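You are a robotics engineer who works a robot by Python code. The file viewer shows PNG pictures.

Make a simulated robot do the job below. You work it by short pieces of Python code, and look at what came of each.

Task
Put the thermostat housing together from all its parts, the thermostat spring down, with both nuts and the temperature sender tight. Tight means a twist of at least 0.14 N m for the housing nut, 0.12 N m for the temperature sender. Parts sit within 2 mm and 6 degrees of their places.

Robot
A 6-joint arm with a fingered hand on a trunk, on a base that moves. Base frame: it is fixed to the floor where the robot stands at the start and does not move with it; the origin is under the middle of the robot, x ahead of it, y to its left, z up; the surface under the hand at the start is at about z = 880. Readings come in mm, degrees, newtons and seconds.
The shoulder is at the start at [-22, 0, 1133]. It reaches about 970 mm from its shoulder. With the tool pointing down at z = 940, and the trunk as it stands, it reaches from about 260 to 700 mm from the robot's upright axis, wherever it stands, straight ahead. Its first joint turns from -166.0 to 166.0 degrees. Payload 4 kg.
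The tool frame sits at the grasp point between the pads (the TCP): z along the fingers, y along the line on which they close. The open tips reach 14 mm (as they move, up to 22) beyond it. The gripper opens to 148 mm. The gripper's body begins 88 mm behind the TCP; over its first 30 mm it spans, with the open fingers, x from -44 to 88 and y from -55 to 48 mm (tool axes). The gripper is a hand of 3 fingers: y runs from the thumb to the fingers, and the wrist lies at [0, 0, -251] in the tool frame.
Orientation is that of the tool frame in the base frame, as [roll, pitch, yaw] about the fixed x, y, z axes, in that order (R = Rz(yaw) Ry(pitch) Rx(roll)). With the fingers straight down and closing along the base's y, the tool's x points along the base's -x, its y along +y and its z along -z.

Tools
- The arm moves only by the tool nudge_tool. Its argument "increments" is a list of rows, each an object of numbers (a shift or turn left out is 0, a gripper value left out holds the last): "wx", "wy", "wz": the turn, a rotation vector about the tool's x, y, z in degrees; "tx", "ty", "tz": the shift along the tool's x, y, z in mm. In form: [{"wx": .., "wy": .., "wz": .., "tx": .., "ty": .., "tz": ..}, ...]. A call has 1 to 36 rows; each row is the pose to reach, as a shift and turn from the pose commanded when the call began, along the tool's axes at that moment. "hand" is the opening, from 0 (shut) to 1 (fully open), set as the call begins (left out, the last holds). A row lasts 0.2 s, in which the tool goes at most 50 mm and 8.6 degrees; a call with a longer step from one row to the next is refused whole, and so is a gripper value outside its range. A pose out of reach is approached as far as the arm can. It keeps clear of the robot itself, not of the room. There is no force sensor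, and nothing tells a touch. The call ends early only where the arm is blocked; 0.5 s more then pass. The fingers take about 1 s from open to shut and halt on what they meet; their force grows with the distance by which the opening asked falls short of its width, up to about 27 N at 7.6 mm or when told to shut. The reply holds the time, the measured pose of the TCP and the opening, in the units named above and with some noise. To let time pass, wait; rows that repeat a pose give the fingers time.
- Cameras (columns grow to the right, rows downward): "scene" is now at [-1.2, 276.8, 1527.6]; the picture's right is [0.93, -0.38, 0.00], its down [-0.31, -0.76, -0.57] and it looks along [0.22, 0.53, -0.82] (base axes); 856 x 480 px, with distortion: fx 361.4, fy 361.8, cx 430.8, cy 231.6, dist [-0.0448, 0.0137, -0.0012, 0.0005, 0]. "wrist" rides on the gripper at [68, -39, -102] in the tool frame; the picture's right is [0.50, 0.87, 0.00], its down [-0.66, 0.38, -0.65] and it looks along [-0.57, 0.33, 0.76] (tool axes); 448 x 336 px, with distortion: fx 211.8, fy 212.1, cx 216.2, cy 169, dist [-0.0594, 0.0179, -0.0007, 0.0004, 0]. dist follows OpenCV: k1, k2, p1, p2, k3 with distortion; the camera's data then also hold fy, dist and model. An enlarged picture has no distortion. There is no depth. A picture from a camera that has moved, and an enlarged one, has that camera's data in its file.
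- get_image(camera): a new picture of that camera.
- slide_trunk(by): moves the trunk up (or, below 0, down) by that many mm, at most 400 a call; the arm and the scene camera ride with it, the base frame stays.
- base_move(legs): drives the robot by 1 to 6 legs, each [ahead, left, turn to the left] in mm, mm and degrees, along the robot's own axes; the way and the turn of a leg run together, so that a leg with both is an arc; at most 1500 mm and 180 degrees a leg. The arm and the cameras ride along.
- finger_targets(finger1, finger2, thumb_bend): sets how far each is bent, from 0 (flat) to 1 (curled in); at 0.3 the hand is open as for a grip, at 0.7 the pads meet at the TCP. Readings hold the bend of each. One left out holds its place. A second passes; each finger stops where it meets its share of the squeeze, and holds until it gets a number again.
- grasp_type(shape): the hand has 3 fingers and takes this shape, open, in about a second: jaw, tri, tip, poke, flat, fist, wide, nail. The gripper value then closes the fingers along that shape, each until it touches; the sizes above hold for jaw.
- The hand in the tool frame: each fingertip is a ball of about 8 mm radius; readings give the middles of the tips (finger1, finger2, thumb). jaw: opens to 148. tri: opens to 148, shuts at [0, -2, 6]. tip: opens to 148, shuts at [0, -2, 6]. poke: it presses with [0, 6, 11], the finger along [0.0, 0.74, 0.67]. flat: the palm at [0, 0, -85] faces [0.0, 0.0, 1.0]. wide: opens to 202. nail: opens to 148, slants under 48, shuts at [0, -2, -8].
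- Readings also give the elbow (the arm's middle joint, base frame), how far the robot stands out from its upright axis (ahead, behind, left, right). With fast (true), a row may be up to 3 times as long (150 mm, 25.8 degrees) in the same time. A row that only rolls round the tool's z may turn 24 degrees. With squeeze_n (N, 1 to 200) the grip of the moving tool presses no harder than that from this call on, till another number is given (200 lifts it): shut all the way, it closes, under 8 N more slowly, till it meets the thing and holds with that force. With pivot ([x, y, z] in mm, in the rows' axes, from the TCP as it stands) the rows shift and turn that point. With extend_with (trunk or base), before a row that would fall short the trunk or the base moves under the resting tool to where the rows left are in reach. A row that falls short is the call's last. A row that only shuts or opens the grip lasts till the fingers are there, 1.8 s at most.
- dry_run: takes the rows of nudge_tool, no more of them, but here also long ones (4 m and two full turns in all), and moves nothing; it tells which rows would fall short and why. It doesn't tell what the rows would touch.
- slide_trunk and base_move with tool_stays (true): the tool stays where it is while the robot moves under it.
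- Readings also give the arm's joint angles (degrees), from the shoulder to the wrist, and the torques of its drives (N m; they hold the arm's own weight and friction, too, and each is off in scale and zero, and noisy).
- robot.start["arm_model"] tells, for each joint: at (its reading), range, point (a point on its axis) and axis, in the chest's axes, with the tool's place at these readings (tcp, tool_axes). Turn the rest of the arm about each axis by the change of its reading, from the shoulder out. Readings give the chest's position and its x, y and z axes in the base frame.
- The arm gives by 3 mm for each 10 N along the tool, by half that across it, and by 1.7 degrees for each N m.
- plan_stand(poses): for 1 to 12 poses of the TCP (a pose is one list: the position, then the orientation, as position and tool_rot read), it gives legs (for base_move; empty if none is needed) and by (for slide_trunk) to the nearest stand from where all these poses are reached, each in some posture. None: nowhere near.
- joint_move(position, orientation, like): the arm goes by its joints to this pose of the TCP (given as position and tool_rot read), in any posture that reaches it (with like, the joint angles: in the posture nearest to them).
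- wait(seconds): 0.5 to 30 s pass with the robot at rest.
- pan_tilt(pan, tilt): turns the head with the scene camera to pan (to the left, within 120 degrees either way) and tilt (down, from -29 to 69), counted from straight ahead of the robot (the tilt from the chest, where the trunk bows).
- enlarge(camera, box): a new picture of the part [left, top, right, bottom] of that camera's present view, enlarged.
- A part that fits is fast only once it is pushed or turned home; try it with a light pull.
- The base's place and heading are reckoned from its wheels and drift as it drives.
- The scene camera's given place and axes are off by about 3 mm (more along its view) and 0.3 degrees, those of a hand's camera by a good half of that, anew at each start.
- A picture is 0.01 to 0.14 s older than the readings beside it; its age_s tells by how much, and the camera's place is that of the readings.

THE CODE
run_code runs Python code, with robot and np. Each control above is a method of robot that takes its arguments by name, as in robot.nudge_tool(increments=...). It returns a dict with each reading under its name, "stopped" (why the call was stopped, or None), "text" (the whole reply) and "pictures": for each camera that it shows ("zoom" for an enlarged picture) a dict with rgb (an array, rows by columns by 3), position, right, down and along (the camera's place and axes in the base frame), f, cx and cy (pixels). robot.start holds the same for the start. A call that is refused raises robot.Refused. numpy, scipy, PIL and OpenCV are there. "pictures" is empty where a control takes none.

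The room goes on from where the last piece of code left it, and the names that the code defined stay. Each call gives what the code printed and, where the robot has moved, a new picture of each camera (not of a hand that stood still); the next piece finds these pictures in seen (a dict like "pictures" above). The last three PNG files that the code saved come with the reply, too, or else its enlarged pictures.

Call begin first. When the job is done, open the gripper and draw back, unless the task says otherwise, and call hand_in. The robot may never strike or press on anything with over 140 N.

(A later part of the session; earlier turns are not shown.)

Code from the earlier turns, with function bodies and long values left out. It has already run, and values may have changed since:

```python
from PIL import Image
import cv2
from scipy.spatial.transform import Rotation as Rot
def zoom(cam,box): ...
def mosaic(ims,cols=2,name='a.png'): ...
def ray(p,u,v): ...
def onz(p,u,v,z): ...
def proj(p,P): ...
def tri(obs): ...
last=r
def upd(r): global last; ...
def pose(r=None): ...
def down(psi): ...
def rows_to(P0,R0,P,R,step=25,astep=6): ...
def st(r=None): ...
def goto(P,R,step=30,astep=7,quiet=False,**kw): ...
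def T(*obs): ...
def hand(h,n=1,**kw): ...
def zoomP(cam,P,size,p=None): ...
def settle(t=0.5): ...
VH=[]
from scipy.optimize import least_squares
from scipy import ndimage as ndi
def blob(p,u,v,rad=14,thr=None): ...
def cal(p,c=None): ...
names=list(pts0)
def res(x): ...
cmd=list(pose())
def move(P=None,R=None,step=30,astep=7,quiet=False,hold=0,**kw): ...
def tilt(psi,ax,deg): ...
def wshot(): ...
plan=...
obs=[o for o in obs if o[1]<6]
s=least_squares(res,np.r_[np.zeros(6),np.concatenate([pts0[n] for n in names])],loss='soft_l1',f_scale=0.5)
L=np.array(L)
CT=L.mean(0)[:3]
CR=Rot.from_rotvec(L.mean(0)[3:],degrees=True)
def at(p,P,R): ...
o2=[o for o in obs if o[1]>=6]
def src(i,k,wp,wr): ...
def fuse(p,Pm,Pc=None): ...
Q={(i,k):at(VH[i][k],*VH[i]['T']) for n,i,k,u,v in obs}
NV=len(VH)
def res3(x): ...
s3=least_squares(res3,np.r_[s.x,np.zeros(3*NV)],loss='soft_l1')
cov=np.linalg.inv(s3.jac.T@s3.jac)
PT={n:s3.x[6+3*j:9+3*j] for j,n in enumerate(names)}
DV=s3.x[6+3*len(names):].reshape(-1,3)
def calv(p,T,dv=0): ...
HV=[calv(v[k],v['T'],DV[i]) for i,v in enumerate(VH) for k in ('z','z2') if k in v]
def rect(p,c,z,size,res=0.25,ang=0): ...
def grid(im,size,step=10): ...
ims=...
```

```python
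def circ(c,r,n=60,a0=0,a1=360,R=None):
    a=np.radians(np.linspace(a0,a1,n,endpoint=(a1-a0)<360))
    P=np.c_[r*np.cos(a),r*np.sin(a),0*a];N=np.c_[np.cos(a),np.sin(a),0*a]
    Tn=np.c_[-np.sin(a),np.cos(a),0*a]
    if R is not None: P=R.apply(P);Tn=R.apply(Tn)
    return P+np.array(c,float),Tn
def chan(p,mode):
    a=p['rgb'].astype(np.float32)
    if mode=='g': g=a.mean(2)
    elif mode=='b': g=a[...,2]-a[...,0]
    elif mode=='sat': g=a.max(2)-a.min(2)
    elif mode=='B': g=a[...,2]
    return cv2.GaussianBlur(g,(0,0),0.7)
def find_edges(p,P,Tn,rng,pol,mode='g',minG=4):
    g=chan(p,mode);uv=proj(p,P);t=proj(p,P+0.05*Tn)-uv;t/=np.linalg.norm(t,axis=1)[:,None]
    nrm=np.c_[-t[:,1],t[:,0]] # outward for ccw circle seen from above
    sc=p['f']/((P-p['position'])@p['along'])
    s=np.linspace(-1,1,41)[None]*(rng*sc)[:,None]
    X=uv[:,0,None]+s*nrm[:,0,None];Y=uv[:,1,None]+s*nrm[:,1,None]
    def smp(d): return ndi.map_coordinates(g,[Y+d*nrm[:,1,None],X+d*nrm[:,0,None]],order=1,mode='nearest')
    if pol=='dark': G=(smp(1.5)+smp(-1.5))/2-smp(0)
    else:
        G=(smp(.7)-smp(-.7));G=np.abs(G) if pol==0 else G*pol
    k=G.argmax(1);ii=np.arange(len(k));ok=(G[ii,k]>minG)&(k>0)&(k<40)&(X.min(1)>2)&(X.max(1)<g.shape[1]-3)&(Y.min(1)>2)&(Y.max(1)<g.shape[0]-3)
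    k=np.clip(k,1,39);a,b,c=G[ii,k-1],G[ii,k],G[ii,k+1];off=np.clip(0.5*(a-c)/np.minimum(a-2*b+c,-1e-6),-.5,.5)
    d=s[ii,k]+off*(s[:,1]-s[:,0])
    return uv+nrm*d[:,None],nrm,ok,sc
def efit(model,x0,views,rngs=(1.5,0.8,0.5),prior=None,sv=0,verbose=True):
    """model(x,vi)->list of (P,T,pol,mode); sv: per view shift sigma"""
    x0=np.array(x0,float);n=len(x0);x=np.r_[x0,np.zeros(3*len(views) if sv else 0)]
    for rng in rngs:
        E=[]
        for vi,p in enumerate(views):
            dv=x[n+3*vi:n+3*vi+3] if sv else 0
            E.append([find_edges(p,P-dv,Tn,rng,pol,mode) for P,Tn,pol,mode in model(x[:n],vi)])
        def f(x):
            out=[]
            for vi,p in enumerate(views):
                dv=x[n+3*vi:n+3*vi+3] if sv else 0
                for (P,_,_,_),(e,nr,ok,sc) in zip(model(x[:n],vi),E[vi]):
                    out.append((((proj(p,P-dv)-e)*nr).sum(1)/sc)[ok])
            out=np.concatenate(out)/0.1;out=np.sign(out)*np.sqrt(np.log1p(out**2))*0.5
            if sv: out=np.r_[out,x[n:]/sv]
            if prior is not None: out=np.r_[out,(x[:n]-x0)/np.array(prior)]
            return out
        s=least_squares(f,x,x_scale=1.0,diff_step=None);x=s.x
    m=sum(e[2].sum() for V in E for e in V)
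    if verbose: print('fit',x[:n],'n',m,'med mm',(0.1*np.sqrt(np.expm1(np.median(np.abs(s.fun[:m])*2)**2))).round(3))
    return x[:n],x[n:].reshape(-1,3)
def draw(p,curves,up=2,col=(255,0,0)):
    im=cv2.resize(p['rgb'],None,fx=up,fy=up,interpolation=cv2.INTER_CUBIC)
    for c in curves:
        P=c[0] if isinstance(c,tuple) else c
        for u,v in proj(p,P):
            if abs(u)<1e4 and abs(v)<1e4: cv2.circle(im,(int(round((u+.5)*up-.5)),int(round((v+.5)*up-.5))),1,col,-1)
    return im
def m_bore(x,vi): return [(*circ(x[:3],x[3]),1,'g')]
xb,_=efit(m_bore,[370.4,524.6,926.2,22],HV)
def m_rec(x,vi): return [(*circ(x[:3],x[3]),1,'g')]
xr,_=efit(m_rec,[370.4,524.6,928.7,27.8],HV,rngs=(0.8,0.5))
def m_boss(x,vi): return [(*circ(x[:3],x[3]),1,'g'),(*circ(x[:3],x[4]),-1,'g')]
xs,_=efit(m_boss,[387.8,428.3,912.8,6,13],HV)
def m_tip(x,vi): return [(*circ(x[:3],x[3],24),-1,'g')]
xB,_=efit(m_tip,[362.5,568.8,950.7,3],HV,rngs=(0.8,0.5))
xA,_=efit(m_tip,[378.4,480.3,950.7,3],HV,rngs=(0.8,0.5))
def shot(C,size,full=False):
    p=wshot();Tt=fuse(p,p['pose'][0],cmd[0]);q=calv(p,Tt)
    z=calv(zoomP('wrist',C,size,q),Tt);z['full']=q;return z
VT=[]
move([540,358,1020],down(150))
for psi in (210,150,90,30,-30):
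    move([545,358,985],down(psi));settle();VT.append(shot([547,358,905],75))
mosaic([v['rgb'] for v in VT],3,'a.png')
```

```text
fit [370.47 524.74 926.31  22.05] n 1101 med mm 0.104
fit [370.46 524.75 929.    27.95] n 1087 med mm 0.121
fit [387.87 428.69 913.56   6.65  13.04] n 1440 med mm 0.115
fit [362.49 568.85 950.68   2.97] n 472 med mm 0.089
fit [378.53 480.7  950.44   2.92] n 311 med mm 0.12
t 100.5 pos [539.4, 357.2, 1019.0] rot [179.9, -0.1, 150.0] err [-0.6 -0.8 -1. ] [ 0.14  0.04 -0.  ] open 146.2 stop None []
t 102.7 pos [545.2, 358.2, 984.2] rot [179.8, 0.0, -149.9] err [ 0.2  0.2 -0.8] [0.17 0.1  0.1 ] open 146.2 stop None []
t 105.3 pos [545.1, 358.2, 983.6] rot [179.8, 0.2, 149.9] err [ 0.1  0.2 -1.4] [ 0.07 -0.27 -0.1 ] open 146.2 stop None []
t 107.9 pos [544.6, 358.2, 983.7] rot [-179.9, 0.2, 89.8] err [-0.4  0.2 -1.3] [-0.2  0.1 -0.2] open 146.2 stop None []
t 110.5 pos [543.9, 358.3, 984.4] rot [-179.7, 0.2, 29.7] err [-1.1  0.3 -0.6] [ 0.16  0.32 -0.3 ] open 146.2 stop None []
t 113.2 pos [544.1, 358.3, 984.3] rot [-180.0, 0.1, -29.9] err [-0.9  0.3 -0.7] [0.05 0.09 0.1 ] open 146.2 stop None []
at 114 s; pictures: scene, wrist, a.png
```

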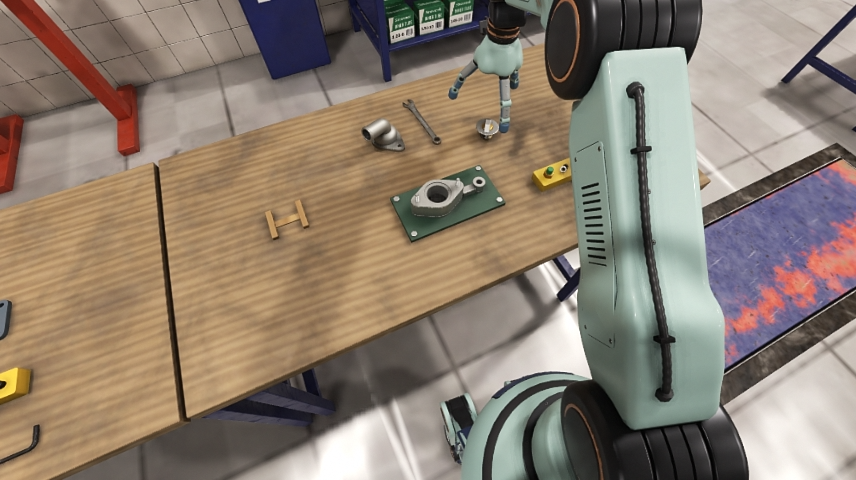

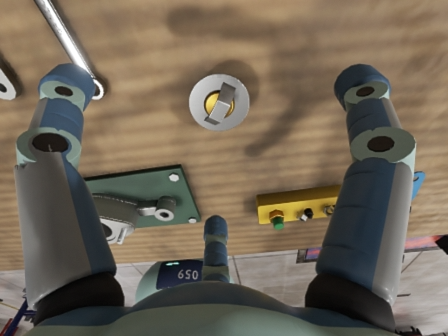

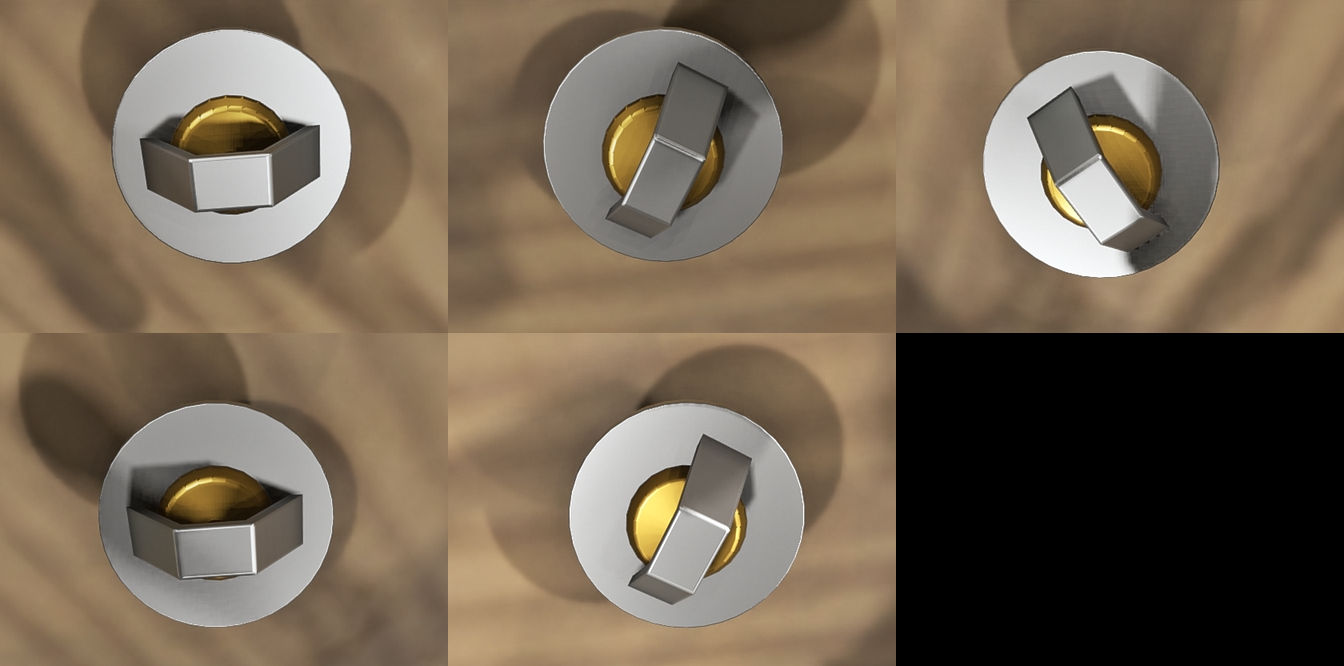

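```python
X=T((VT[0],231,146),(VT[1],663-448,145),(VT[2],1101-896,164),(VT[3],216,515-333),(VT[4],687-448,515-333))
def m_fl(x,vi): return [(*circ(x[:3],x[3]),1,'sat')]
xt,dv=efit(m_fl,[*X,27],VT,rngs=(2.5,1,0.5),sv=0.35);print(dv)
# bridge top corners
for o in [((0,191,158),(3,256,577-333)),((0,271,154),(3,177,579-333)),((0,272,207),(3,175,528-333)),((0,194,211),(3,253,524-333)),((0,141,139),(3,302,543-333)),((0,319,126),(3,133,557-333))]:
    T(*[(VT[i],u,v) for i,u,v in o])
VO=[]
move([560,500,1050],down(60))
for P,psi in (([570,590,1040],210),([575,595,1040],150),([570,590,1040],90),([570,590,1040],30),([570,590,1040],-30)):
    move(P,down(psi));settle();VO.append(shot([582,605,910],150))
mosaic([v['rgb'] for v in VO],3,'a.png')
```

```text
[543.19 355.38 902.32] [0.25 0.56 0.34 0.27 0.8 ]
fit [543.26 355.51 908.14  26.87] n 300 med mm 0.029
[[-0.24 -0.1  -0.05]
 [ 0.38 -0.29  0.05]
 [-0.23 -0.08  0.3 ]
 [-0.22 -0.1  -0.19]
 [ 0.32  0.56 -0.11]]
[548.05 346.26 922.14] [0.36 0.36]
[532.96 354.23 921.79] [0.13 0.13]
[538.66 364.68 921.63] [0.14 0.14]
[553.61 357.05 921.64] [0.03 0.03]
[558.64 341.87 908.49] [0.13 0.13]
[523.09 358.85 909.27] [0.12 0.12]
t 116.6 pos [558.6, 500.4, 1050.3] rot [179.7, 0.0, 60.2] err [-1.4  0.4  0.3] [-0.15 -0.26  0.2 ] open 146.2 stop None []
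t 121.6 pos [569.7, 589.9, 1039.5] rot [179.8, -0.1, -149.8] err [-0.3 -0.1 -0.5] [0.12 0.19 0.2 ] open 146.2 stop None []
t 124.2 pos [573.4, 594.6, 1039.8] rot [-179.9, 0.2, 150.0] err [-1.6 -0.4 -0.2] [-0.19 -0.12 -0.  ] open 146.2 stop None []
t 127.0 pos [569.2, 590.5, 1039.4] rot [179.8, -0.1, 90.1] err [-0.8  0.5 -0.6] [ 0.1 -0.2  0.1] open 146.2 stop None []
t 129.6 pos [568.8, 590.4, 1039.4] rot [179.9, 0.1, 29.8] err [-1.2  0.4 -0.6] [-0.14  0.04 -0.2 ] open 146.2 stop None []
t 132.2 pos [568.8, 590.1, 1039.6] rot [-179.9, 0.0, -30.2] err [-1.2  0.1 -0.4] [ 0.09 -0.05 -0.2 ] open 146.2 stop None []
at 133 s; pictures: scene, wrist, a.png
```

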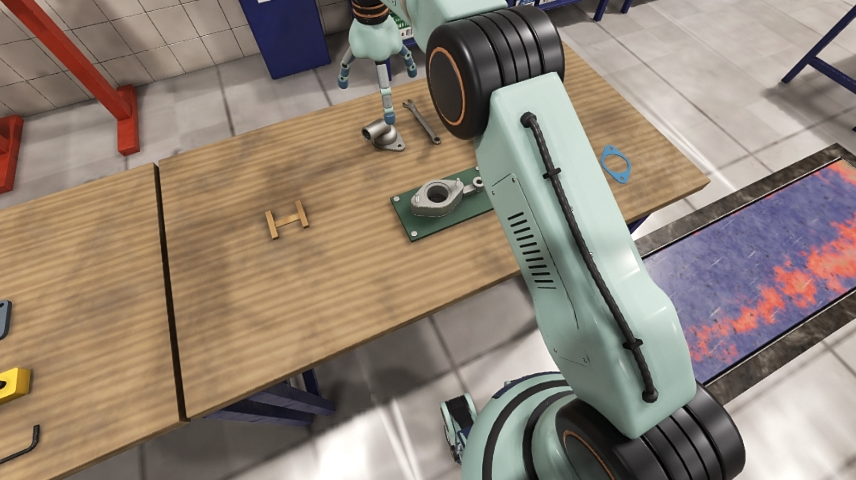

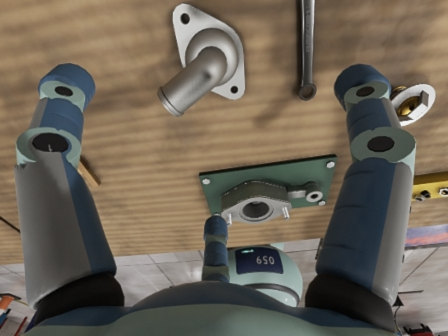

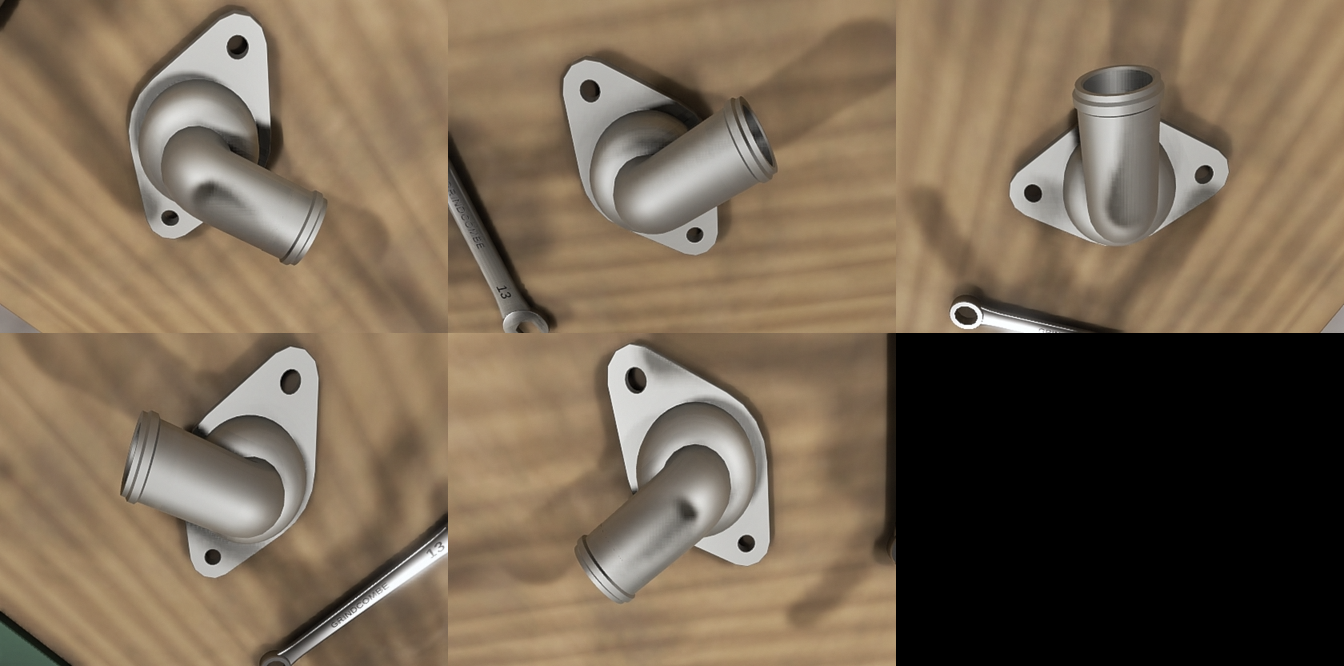

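```python
h1=T((VO[0],237,46),(VO[1],590-448,90),(VO[2],1204-896,174),(VO[3],212,557-333),(VO[4],746-448,543-333))
h2=T((VO[0],170,218),(VO[1],694-448,235),(VO[2],1032-896,193),(VO[3],290,381-333),(VO[4],635-448,380-333))
def m_h(x,vi): return [(*circ(x[:3],x[6],30),1,'g'),(*circ(x[3:6],x[6],30),1,'g')]
xo,dv=efit(m_h,[*h1,*h2,4.7],VO,rngs=(1.5,0.8),sv=0.35);print(np.linalg.norm(xo[:3]-xo[3:6]))
OC=(xo[:3]+xo[3:6])/2;oa=np.degrees(np.arctan2(*(xo[3:5]-xo[:2])[::-1]));print(OC,oa)
mosaic([grid(rect(v,OC,OC[2],140,0.3,oa),140) for v in VO],3,'b.png')
VR=[]
move([480,400,1040],down(0))
for psi in (-30,30,90,150,210):
    move([387,238,985],down(psi));settle()
    a=shot([386,238,908],130);a['n']=calv(zoomP('wrist',[388,220,910],60,a['full']),a['T']);a['s']=calv(zoomP('wrist',[379,276,915],50,a['full']),a['T']);VR.append(a)
mosaic([v['n']['rgb'] for v in VR]+[VR[3]['rgb']]+[v['s']['rgb'] for v in VR]+[VR[0]['rgb']],3,'a.png')
```

```text
[566.67 582.9  930.56] [28.23 25.2  61.08  4.33 11.87]
[602.1  609.09 936.45] [ 9.44  6.08 58.57 27.56 28.65]
fit [565.46 583.24 933.61 602.25 609.66 937.15   4.15] n 33 med mm 0.137
45.43325847573861
[583.85 596.45 935.38] 35.67537844288882
t 134.8 pos [479.0, 400.5, 1040.4] rot [-179.9, -0.1, 0.1] err [-1.   0.5  0.4] [ 0.1 -0.1  0.1] open 146.2 stop None []
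t 136.7 pos [386.0, 239.0, 984.2] rot [-179.8, 0.1, -30.0] err [-1.   1.  -0.8] [ 0.22 -0.01 -0.  ] open 146.2 stop None []
t 139.3 pos [386.5, 238.8, 983.9] rot [-179.9, -0.2, 30.3] err [-0.5  0.8 -1.1] [ 0.19 -0.12  0.3 ] open 146.2 stop None []
t 142.0 pos [387.0, 237.6, 984.1] rot [180.0, -0.3, 90.2] err [ 0.  -0.4 -0.9] [0.3 0.  0.2] open 146.2 stop None []
t 144.6 pos [386.9, 237.5, 984.2] rot [179.8, -0.2, 150.4] err [-0.1 -0.5 -0.8] [0.27 0.07 0.4 ] open 146.2 stop None []
t 147.2 pos [386.9, 237.6, 984.2] rot [179.7, 0.1, -149.7] err [-0.1 -0.4 -0.8] [0.31 0.06 0.3 ] open 146.2 stop None []
at 148 s; pictures: scene, wrist, b.png, a.png
```

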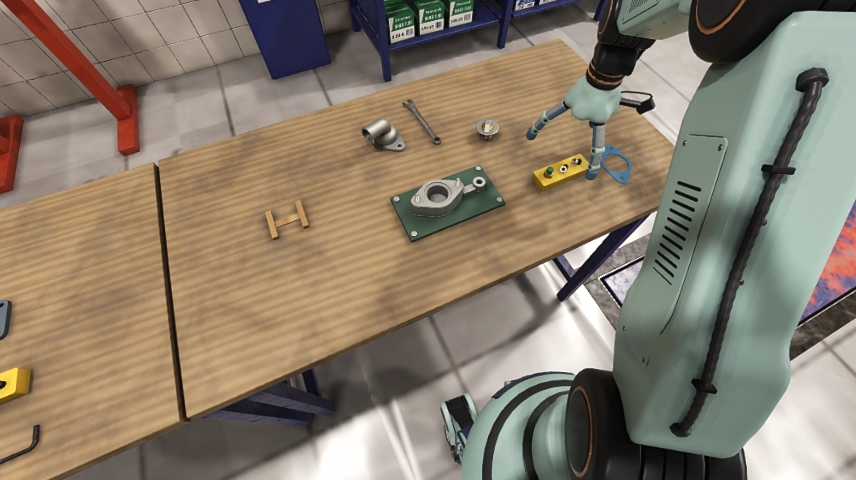

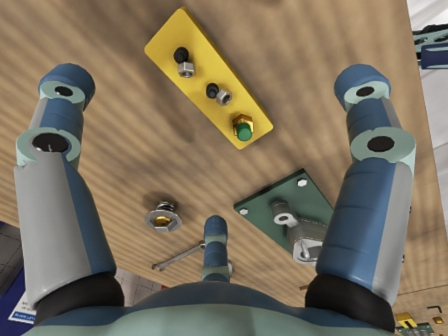

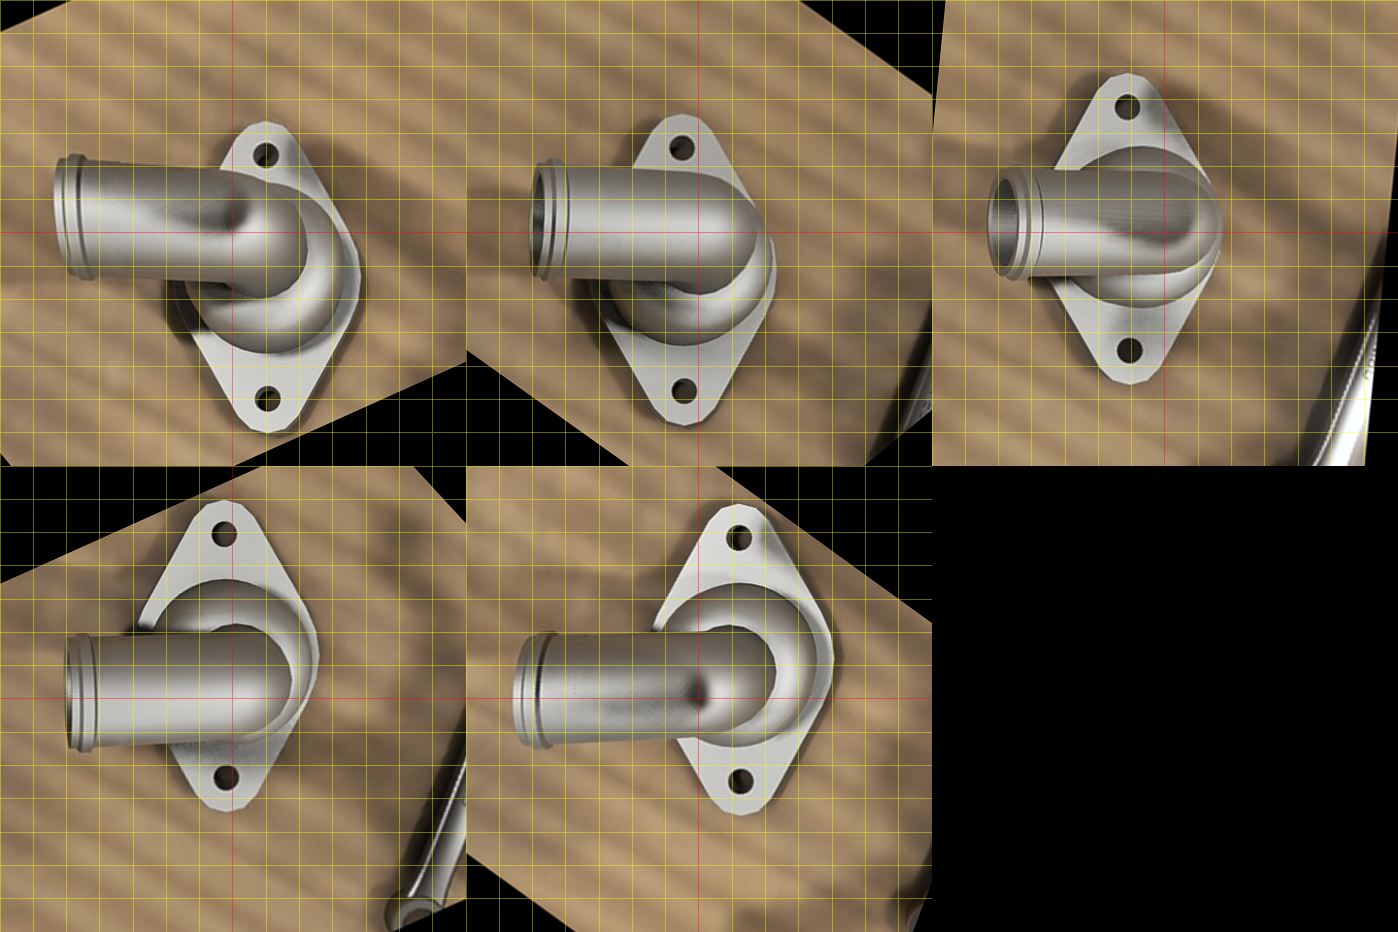

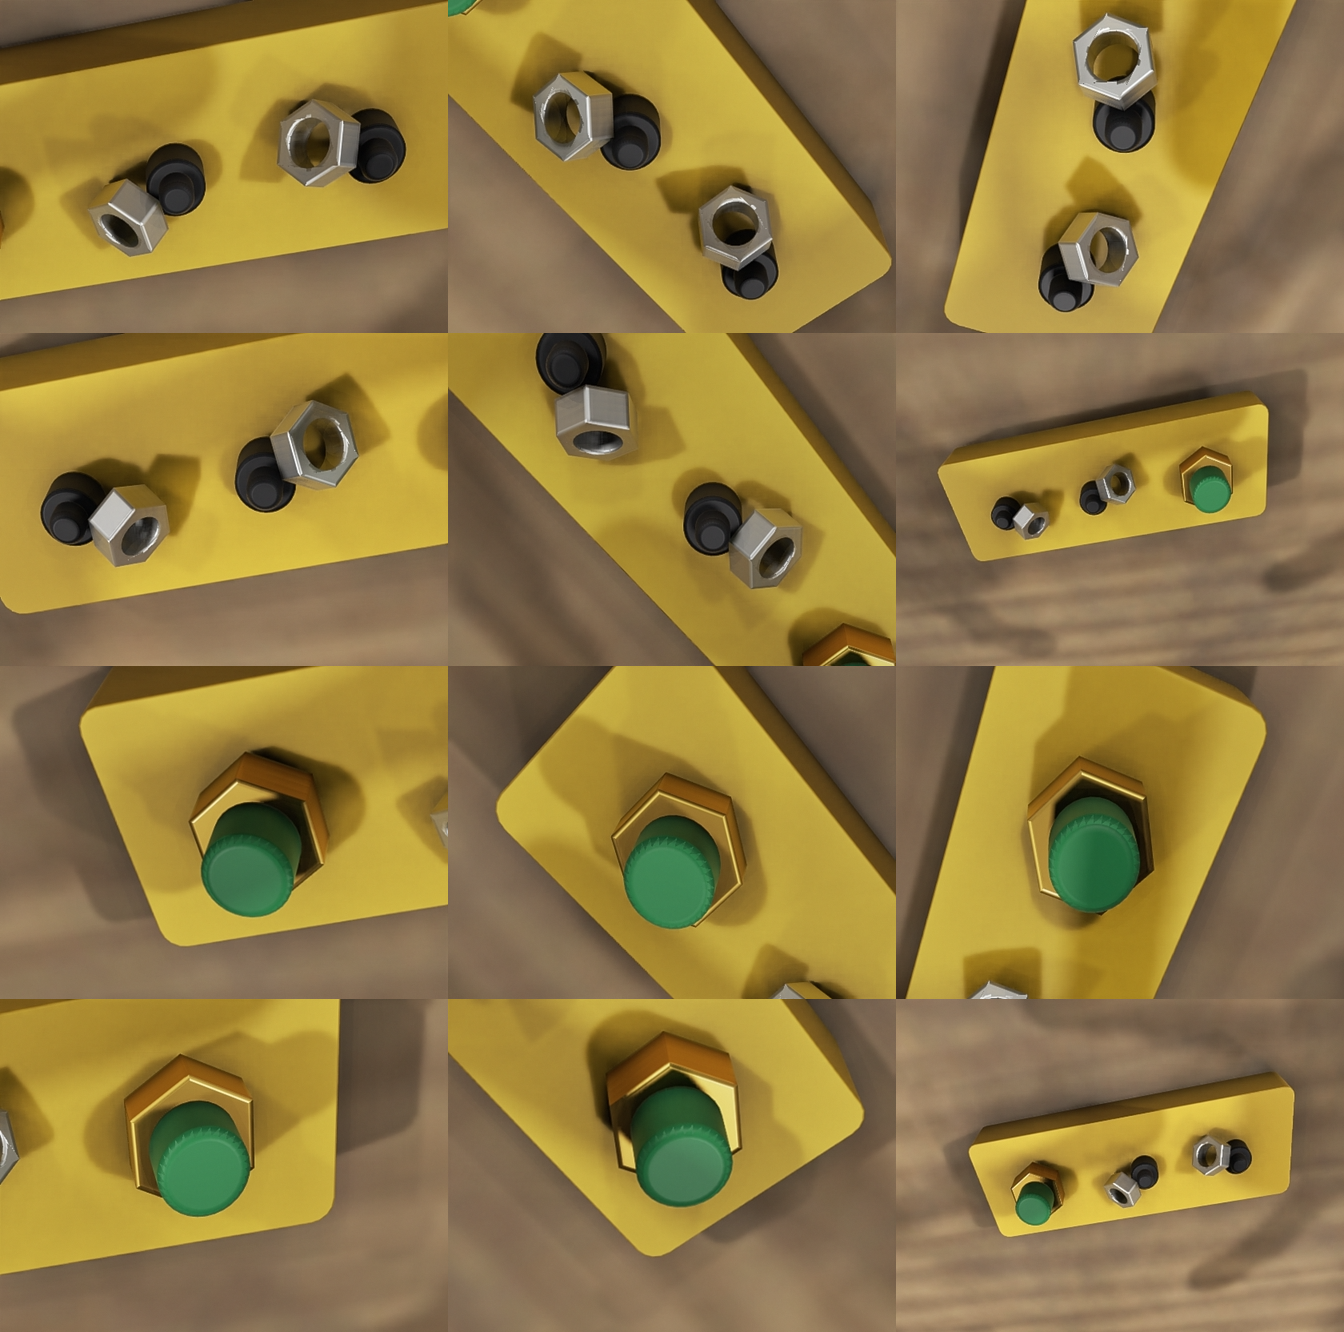

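```python
h1=T((VO[0],237,46),(VO[1],590-448,90),(VO[2],1032-896,193),(VO[3],212,557-333),(VO[4],746-448,543-333))
h2=T((VO[0],170,218),(VO[1],694-448,235),(VO[2],1204-896,174),(VO[3],290,381-333),(VO[4],635-448,380-333))
xo,dv=efit(m_h,[*h1,*h2,4.7],VO,rngs=(1.5,0.8),sv=0.35);print(np.linalg.norm(xo[:3]-xo[3:6]))
OC=(xo[:3]+xo[3:6])/2;oa=np.degrees(np.arctan2(*(xo[3:5]-xo[:2])[::-1]));print(OC,oa)
mosaic([grid(rect(v,OC,OC[2],140,0.3,oa),140) for v in VO],3,'b.png')
N=[v['n'] for v in VR];Sv=[v['s'] for v in VR]
print('peg1');pg1=T((N[0],178,196),(N[1],630-448,151),(N[2],1122-896,138),(N[3],263,491-333),(N[4],711-448,535-333))
print('peg2');pg2=T((N[0],380,161),(N[1],750-448,286),(N[2],1064-896,299),(N[3],66,528-333),(N[4],566-448,370-333))
print('nut1 face');n1=T((N[0],119,228),(N[1],562-448,122),(N[2],1114-896,56),(N[3],327,447-333),(N[4],778-448,558-333))
print('nut2 face');n2=T((N[0],307,146),(N[1],735-448,219),(N[2],1111-896,248),(N[3],140,535-333),(N[4],596-448,440-333))
print('sender top');sT=T((Sv[0],246,874-666),(Sv[1],669-448,886-666),(Sv[2],1094-896,870-666),(Sv[3],202,1177-999),(Sv[4],683-448,1168-999))
VG=[]
for psi in (210,150,90,30,-30):
    move([387,97,980],down(psi));settle();VG.append(shot([387,95,881],130))
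mosaic([v['rgb'] for v in VG],3,'a.png')
```

```text
[553.36 567.44 888.07] [0.63 0.01 0.22 0.52 0.41]
[626.   620.54 888.32] [0.36 0.6  0.33 0.39 0.34]
fit [553.54 567.54 888.39 625.95 620.45 888.16   4.68] n 300 med mm 0.054
89.67956214038875
[589.74 593.99 888.28] 36.15436077116009
peg1
[384.23 227.69 913.98] [0.26 0.57 0.53 0.29 0.03]
peg2
[390.71 191.8  914.3 ] [0.2  0.43 0.15 0.41 0.01]
nut1 face
[376.51 238.63 912.2 ] [0.38 0.38 0.11 0.46 0.68]
nut2 face
[393.54 204.56 911.38] [1.06 0.7  0.48 0.48 0.67]
sender top
[376.47 271.7  923.75] [0.53 0.27 0.33 0.51 0.45]
t 149.2 pos [386.9, 97.6, 977.5] rot [179.7, 0.2, -150.0] err [-0.1  0.6 -2.5] [ 0.36 -0.02  0.  ] open 146.2 stop None []
t 151.9 pos [386.5, 97.6, 977.4] rot [179.7, 0.2, 150.0] err [-0.5  0.6 -2.6] [ 0.16 -0.32  0.  ] open 146.2 stop None []
t 154.5 pos [386.5, 97.6, 977.5] rot [-179.9, -0.1, 89.8] err [-0.5  0.6 -2.5] [ 0.1  0.1 -0.2] open 146.2 stop None []
t 157.1 pos [386.5, 97.6, 977.6] rot [-179.9, 0.0, 29.9] err [-0.5  0.6 -2.4] [ 0.09  0.05 -0.1 ] open 146.2 stop None []
t 159.7 pos [386.4, 97.5, 977.7] rot [-179.9, 0.2, -30.0] err [-0.6  0.5 -2.3] [ 0.19  0.12 -0.  ] open 146.2 stop None []
at 160 s; pictures: scene, wrist, b.png, a.png
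```

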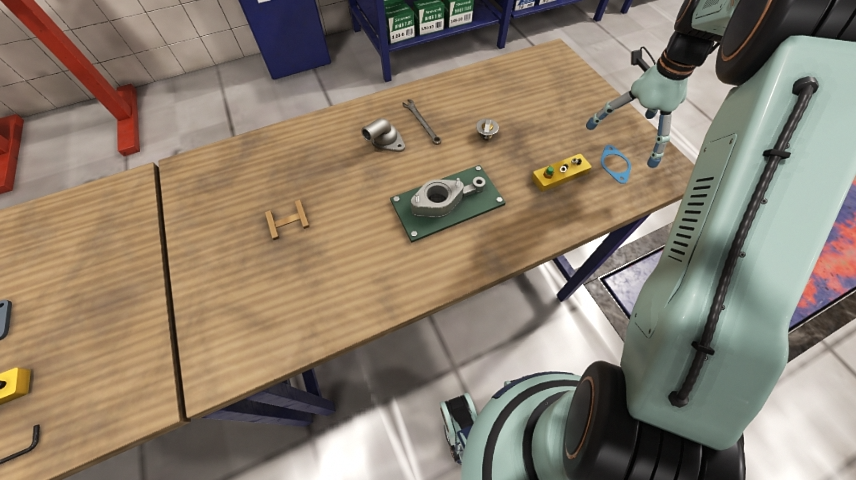

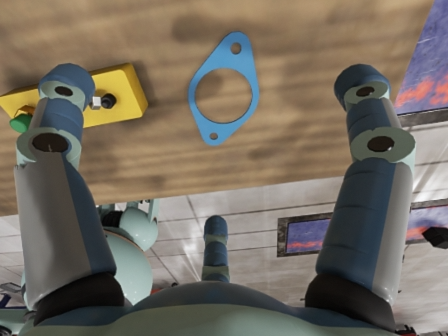

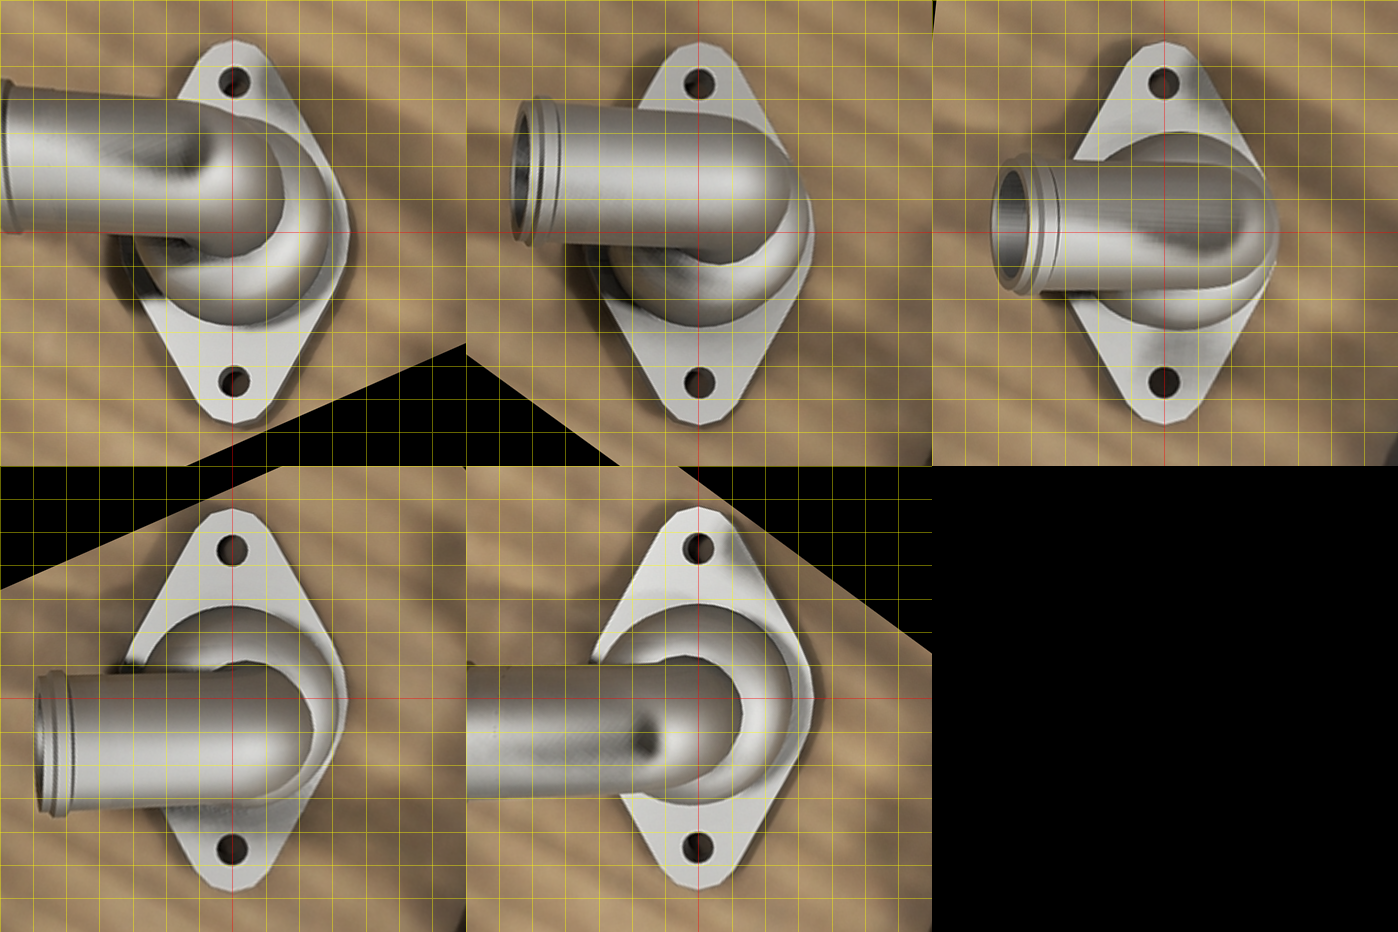

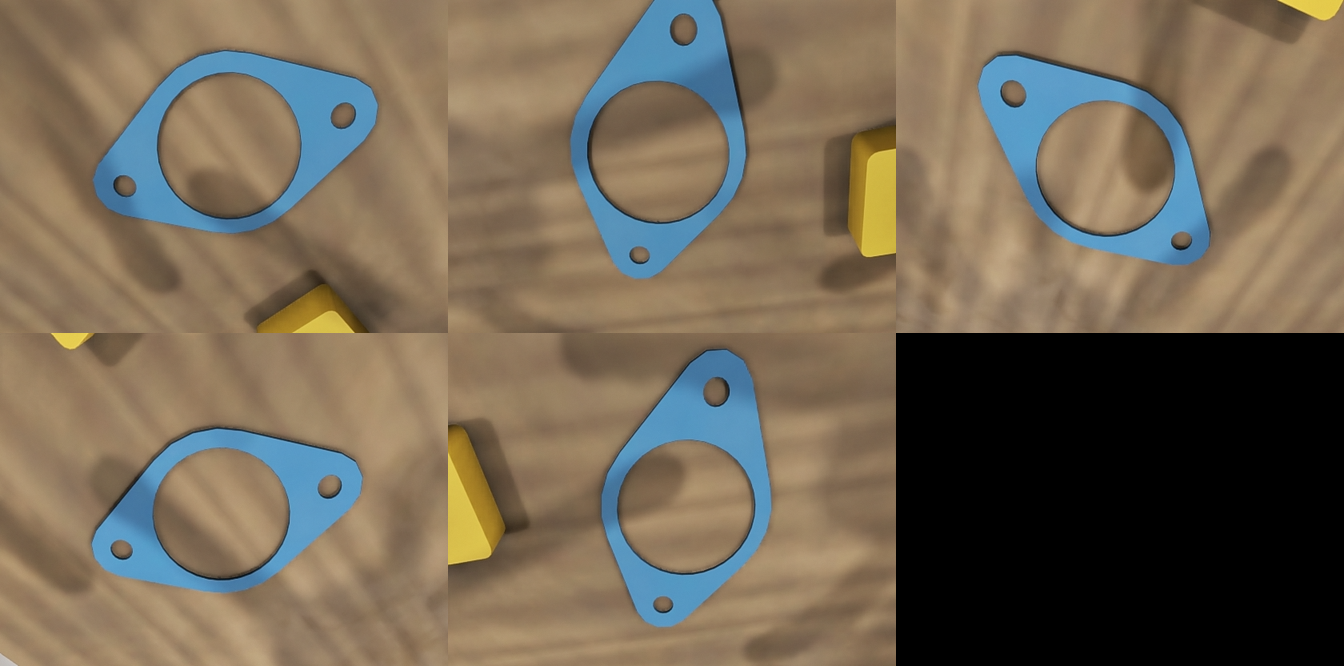

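```python
g1=T((VG[0],343,115),(VG[1],683-448,29),(VG[2],1012-896,93),(VG[3],121,549-333),(VG[4],663-448,605-333))
g2=T((VG[0],124,186),(VG[1],639-448,255),(VG[2],1181-896,240),(VG[3],329,486-333),(VG[4],716-448,391-333))
def m_g(x,vi):
    c=x[:3];e=np.array([np.cos(np.radians(x[3])),np.sin(np.radians(x[3])),0])
    return [(*circ(c,x[4],60),1,'b'),(*circ(c+e*x[6],x[5],24),1,'b'),(*circ(c-e*x[6],x[5],24),1,'b')]
xg,dv=efit(m_g,[*(g1+g2)/2,np.degrees(np.arctan2(*(g2-g1)[1::-1])),28,4.7,45],VG,sv=0.4);print(dv)
mosaic([grid(rect(v,xg[:3],xg[2],130,0.25,xg[3]),130) for v in VG[:3]],3,'b.png')
def hexpts(c,R,af=13,h=8,n=6):
    a=np.radians(np.arange(7)*60+30);r=af/np.sqrt(3);V=np.c_[r*np.cos(a),r*np.sin(a),0*a]
    t=np.linspace(0.1,0.9,n)[:,None]
    top=np.concatenate([V[i]+(V[i+1]-V[i])*t for i in range(6)]);Tn=np.concatenate([np.tile((V[i+1]-V[i])/r,(n,1)) for i in range(6)])
    return R.apply(top)+c,R.apply(Tn),R.apply(V[:6])+c
def nutcurves(c,R,af=13,h=8):
    top,Tn,V=hexpts(c,R,af);ax=R.apply([0,0,1.])
    return [top,top-ax*h,np.concatenate([V-ax*h*t for t in np.linspace(0,1,6)]),circ(c,4,24,R=R)[0]]
# corners of upper faces
print('nut1')
c1=[T((N[3],u,v-333),(N[2],a-896,b)) for (u,v),(a,b) in [((314,401),(1075,41)),((350,413),(1107,15)),((357,454),(1147,27)),((331,489),(1154,68)),((291,479),(1125,97)),((283,434),(1082,82))]]
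print('nut2')
c2=[T((N[0],u,v),(N[1],a-448,b)) for (u,v),(a,b) in [((315,100),(702,203)),((341,122),(735,185)),((338,167),(767,201)),((305,187),(769,237)),((279,165),(736,256)),((283,123),(702,238))]]
```

```text
[338.43  99.3  880.37] [0.33 0.34 0.48 0.21 0.19]
[426.49  79.83 880.31] [0.24 0.49 0.55 0.29 0.14]
fit [382.5   89.57 880.19 -12.56  28.04   4.46  44.95] n 540 med mm 0.047
[[ 0.38 -0.06 -0.  ]
 [-0.21  0.23  0.01]
 [-0.19 -0.49  0.06]
 [ 0.08  0.31 -0.16]
 [-0.06 -0.    0.09]]
nut1
[370.16 236.55 909.12] [0.04 0.04]
[372.84 242.74 907.75] [0.11 0.11]
[379.83 244.23 907.91] [0.13 0.13]
[384.   239.81 912.09] [0.68 0.68]
[382.27 232.69 911.78] [0.68 0.68]
[374.51 231.39 911.47] [0.51 0.51]
nut2
[386.93 197.52 882.11] [3.15 3.15]
[390.1  195.88 886.33] [3.27 3.27]
[396.85 204.28 917.81] [6.28 6.28]
[399.04 210.89 935.95] [3.4 3.4]
[396.42 212.08 932.7 ] [1.69 1.69]
[391.55 207.6  911.5 ] [5.09 5.09]
at 160 s; pictures: b.png
```

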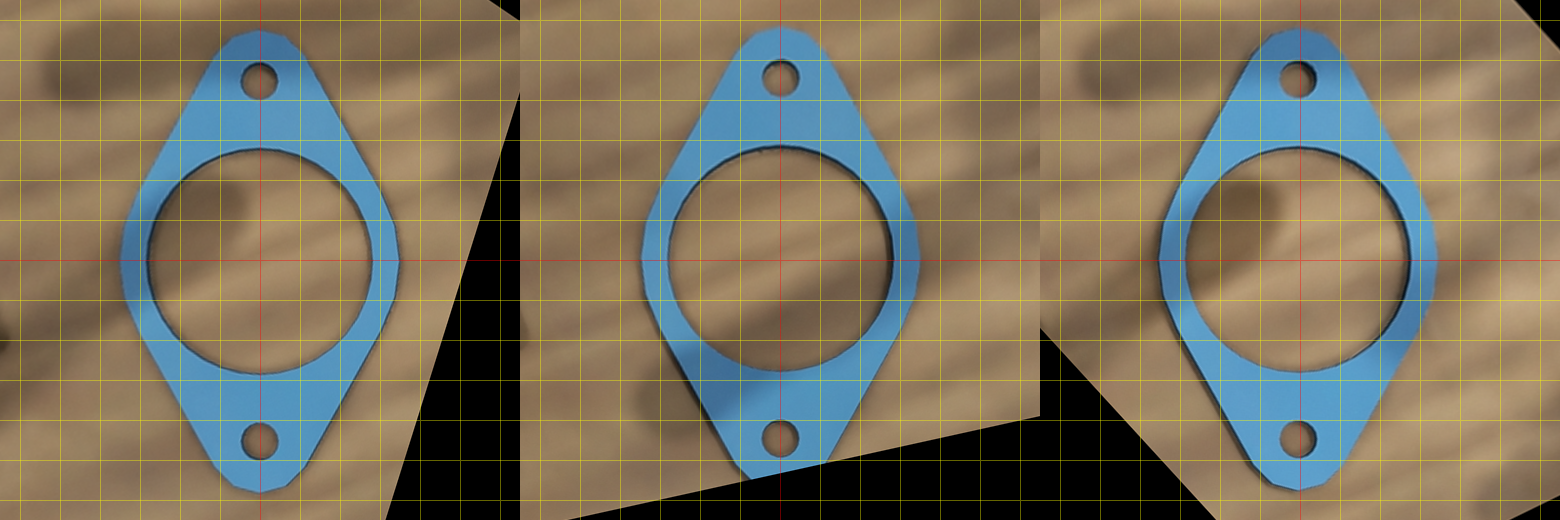

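```python
def op(mm): return float(np.clip(mm/148,0,1))
move([470,170,960],down(130))
r=upd(robot.grasp_type(shape='nail'));r=hand(op(38),8);print(r['opening'],r['fingertips'])
move([470,170,895],None,step=15)
def probe(zs,lim=2.5,show=True):
    out=[];t0=None
    for z in zs:
        r=move([cmd[0][0],cmd[0][1],z],None,quiet=True,hold=1)
        tq=np.array(r['joint torques'])
        if t0 is None: t0=tq
        if show: print(round(z,1),r['position'],round(r['position'][2]-z,1),tq[[1,3,5,6]],np.array(r['fingertips'])[:,2],r['opening'])
        out.append(r)
        if abs(tq[1]-t0[1])>lim or r['stopped']: break
    return out
o=probe(np.arange(892,876,-1.0))
a=zoomP('wrist',pose()[0],70);b=zoomP('scene',pose()[0],90)
mosaic([a['rgb'],b['rgb']],2,'a.png')
```

```text
t 165.1 pos [469.1, 170.1, 958.2] rot [-179.9, 0.0, 130.0] err [-0.9  0.1 -1.8] [-0.06  0.08 -0.  ] open 146.2 stop None []
38.0 [[22.9, 14.5, -8.2], [-22.5, 13.4, -8.2], [0.2, -26.7, -7.7]]
t 171.5 pos [469.4, 170.0, 893.6] rot [-180.0, 0.0, 129.8] err [-0.6  0.  -1.4] [-0.   0.  -0.2] open 38.0 stop None []
892.0 [468.3, 170.6, 890.7] -1.3 [-22.8   -5.53  -0.07  -0.02] [-8.2 -8.2 -7.7] 38.0
891.0 [469.2, 170.3, 888.7] -2.3 [-22.41  -5.59  -0.07  -0.02] [-8.2 -8.2 -7.7] 38.0
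890.0 [468.7, 169.4, 889.1] -0.9 [-22.41  -5.5   -0.09  -0.01] [-8.2 -8.2 -7.7] 38.0
889.0 [469.2, 170.6, 886.6] -2.4 [-22.32  -5.64  -0.11  -0.03] [-8.2 -8.2 -7.7] 38.0
888.0 [469.8, 170.5, 887.4] -0.6 [-22.73  -5.98  -0.01   0.  ] [-8.2 -8.2 -7.7] 38.0
887.0 [470.5, 169.4, 886.1] -0.9 [-22.02  -5.75   0.07   0.01] [-8.2 -8.2 -7.7] 38.0
886.0 [468.9, 171.5, 885.3] -0.7 [-22.42  -5.76  -0.08  -0.02] [-8.2 -8.2 -7.7] 38.0
885.0 [469.9, 170.7, 883.9] -1.1 [-22.46  -5.66  -0.1   -0.02] [-8.2 -8.2 -7.7] 38.0
884.0 [470.1, 169.4, 883.1] -0.9 [-22.41  -5.71  -0.07  -0.02] [-8.2 -8.2 -7.7] 38.0
883.0 [469.8, 170.2, 881.4] -1.6 [-22.43  -5.73  -0.08  -0.03] [-8.2 -8.2 -7.7] 38.0
882.0 [469.7, 170.3, 880.8] -1.2 [-22.56  -5.67  -0.02  -0.02] [-8.2 -8.2 -7.7] 38.0
881.0 [469.7, 170.0, 880.6] -0.4 [-22.63  -5.63  -0.03  -0.03] [-8.2 -8.2 -7.7] 38.0
880.0 [469.7, 170.1, 880.3] 0.3 [-21.31  -5.43  -0.01  -0.02] [-8.2 -8.2 -7.7] 38.1
879.0 [470.2, 169.3, 879.2] 0.2 [-20.34  -4.41  -0.1   -0.05] [-8.2 -9.6 -7.7] 38.6
878.0 [470.3, 169.6, 879.2] 1.2 [-18.98  -3.52  -0.15  -0.02] [-8.2 -8.9 -7.7] 38.5
at 180 s; pictures: scene, wrist, a.png
```

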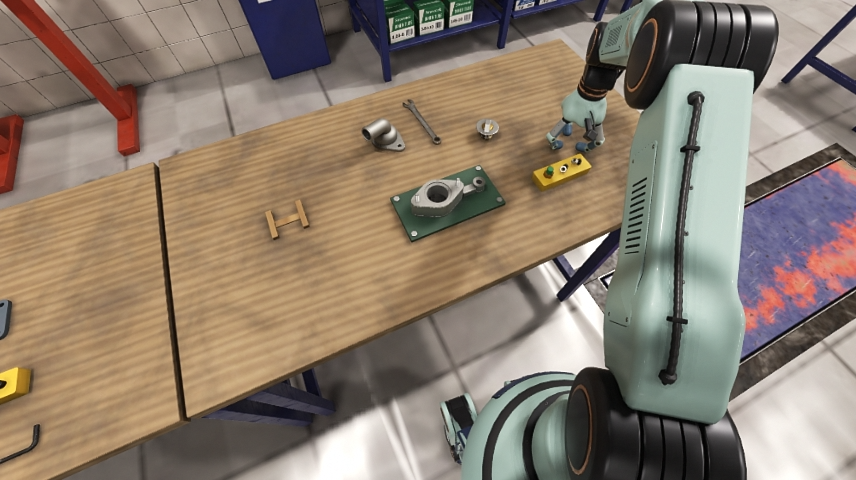

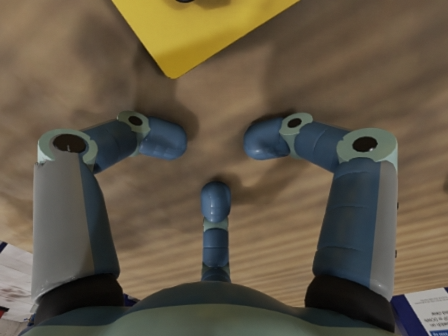

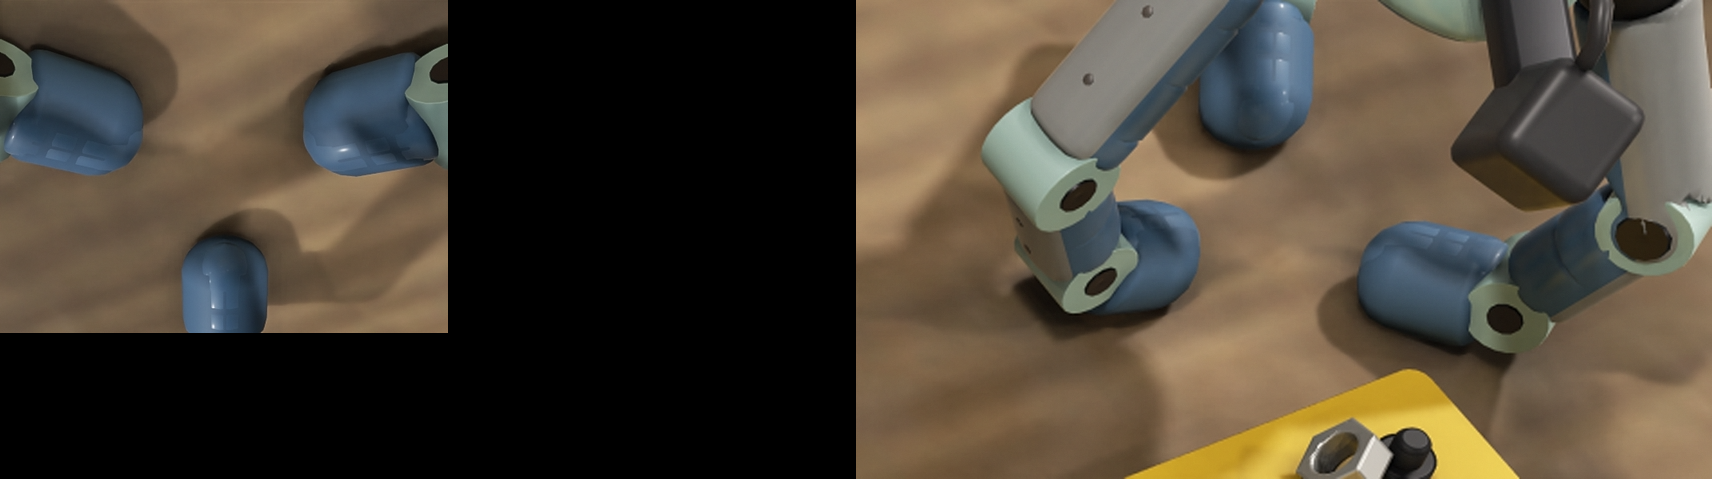

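```python
move([470,170,960],None,step=15)
r=upd(robot.grasp_type(shape='tri'))
TC=np.array([543.3,355.5])
move([*TC,960],down(122.5),hand=op(72))
move([*TC,917],None,step=10,hold=3)
def tipsW(Tt=None,r=None):
    r=r or last;P,R=Tt if Tt is not None else pose(r); return P+R.apply(np.array(r['fingertips']))
def sphere_outline(p,c,rad=8):
    d=c-p['position'];d/=np.linalg.norm(d);a=np.cross(d,[0,0,1.]);a/=np.linalg.norm(a);b=np.cross(d,a)
    t=np.linspace(0,2*np.pi,40,endpoint=False)[:,None];return c+rad*(np.cos(t)*a+np.sin(t)*b)
a=shot([*TC,908],90)
x,_=efit(m_fl,xt,[a],rngs=(2,1,.5),prior=[5,5,5,0.02])
print('tool',a['T'][0],'flange in tool',a['T'][1].inv().apply(x[:3]-a['T'][0]),last['fingertips'])
Image.fromarray(draw(a,[circ(x[:3],x[3])]+[sphere_outline(a,c) for c in tipsW(a['T'])])).save('a.png')
```

```text
t 181.4 pos [469.4, 171.1, 959.2] rot [-179.9, 0.1, 129.7] err [-0.6  1.1 -0.8] [-0.14  0.01 -0.3 ] open 38.5 stop None []
t 184.2 pos [542.7, 356.8, 960.4] rot [180.0, -0.2, 122.5] err [-0.6  1.3  0.4] [ 0.17  0.11 -0.  ] open 64.7 stop None []
t 186.0 pos [542.9, 354.8, 917.2] rot [179.9, -0.2, 122.7] err [-0.4 -0.7  0.2] [0.22 0.02 0.2 ] open 71.5 stop None []
fit [542.41 355.4  908.38  26.87] n 58 med mm 0.039
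tool [542.77 355.48 917.03] flange in tool [ 0.08 -0.36  8.65] [[37.1, 21.3, 6.8], [-37.8, 22.0, 6.1], [0.1, -43.8, 5.9]]
at 186 s; pictures: scene, wrist, a.png
```

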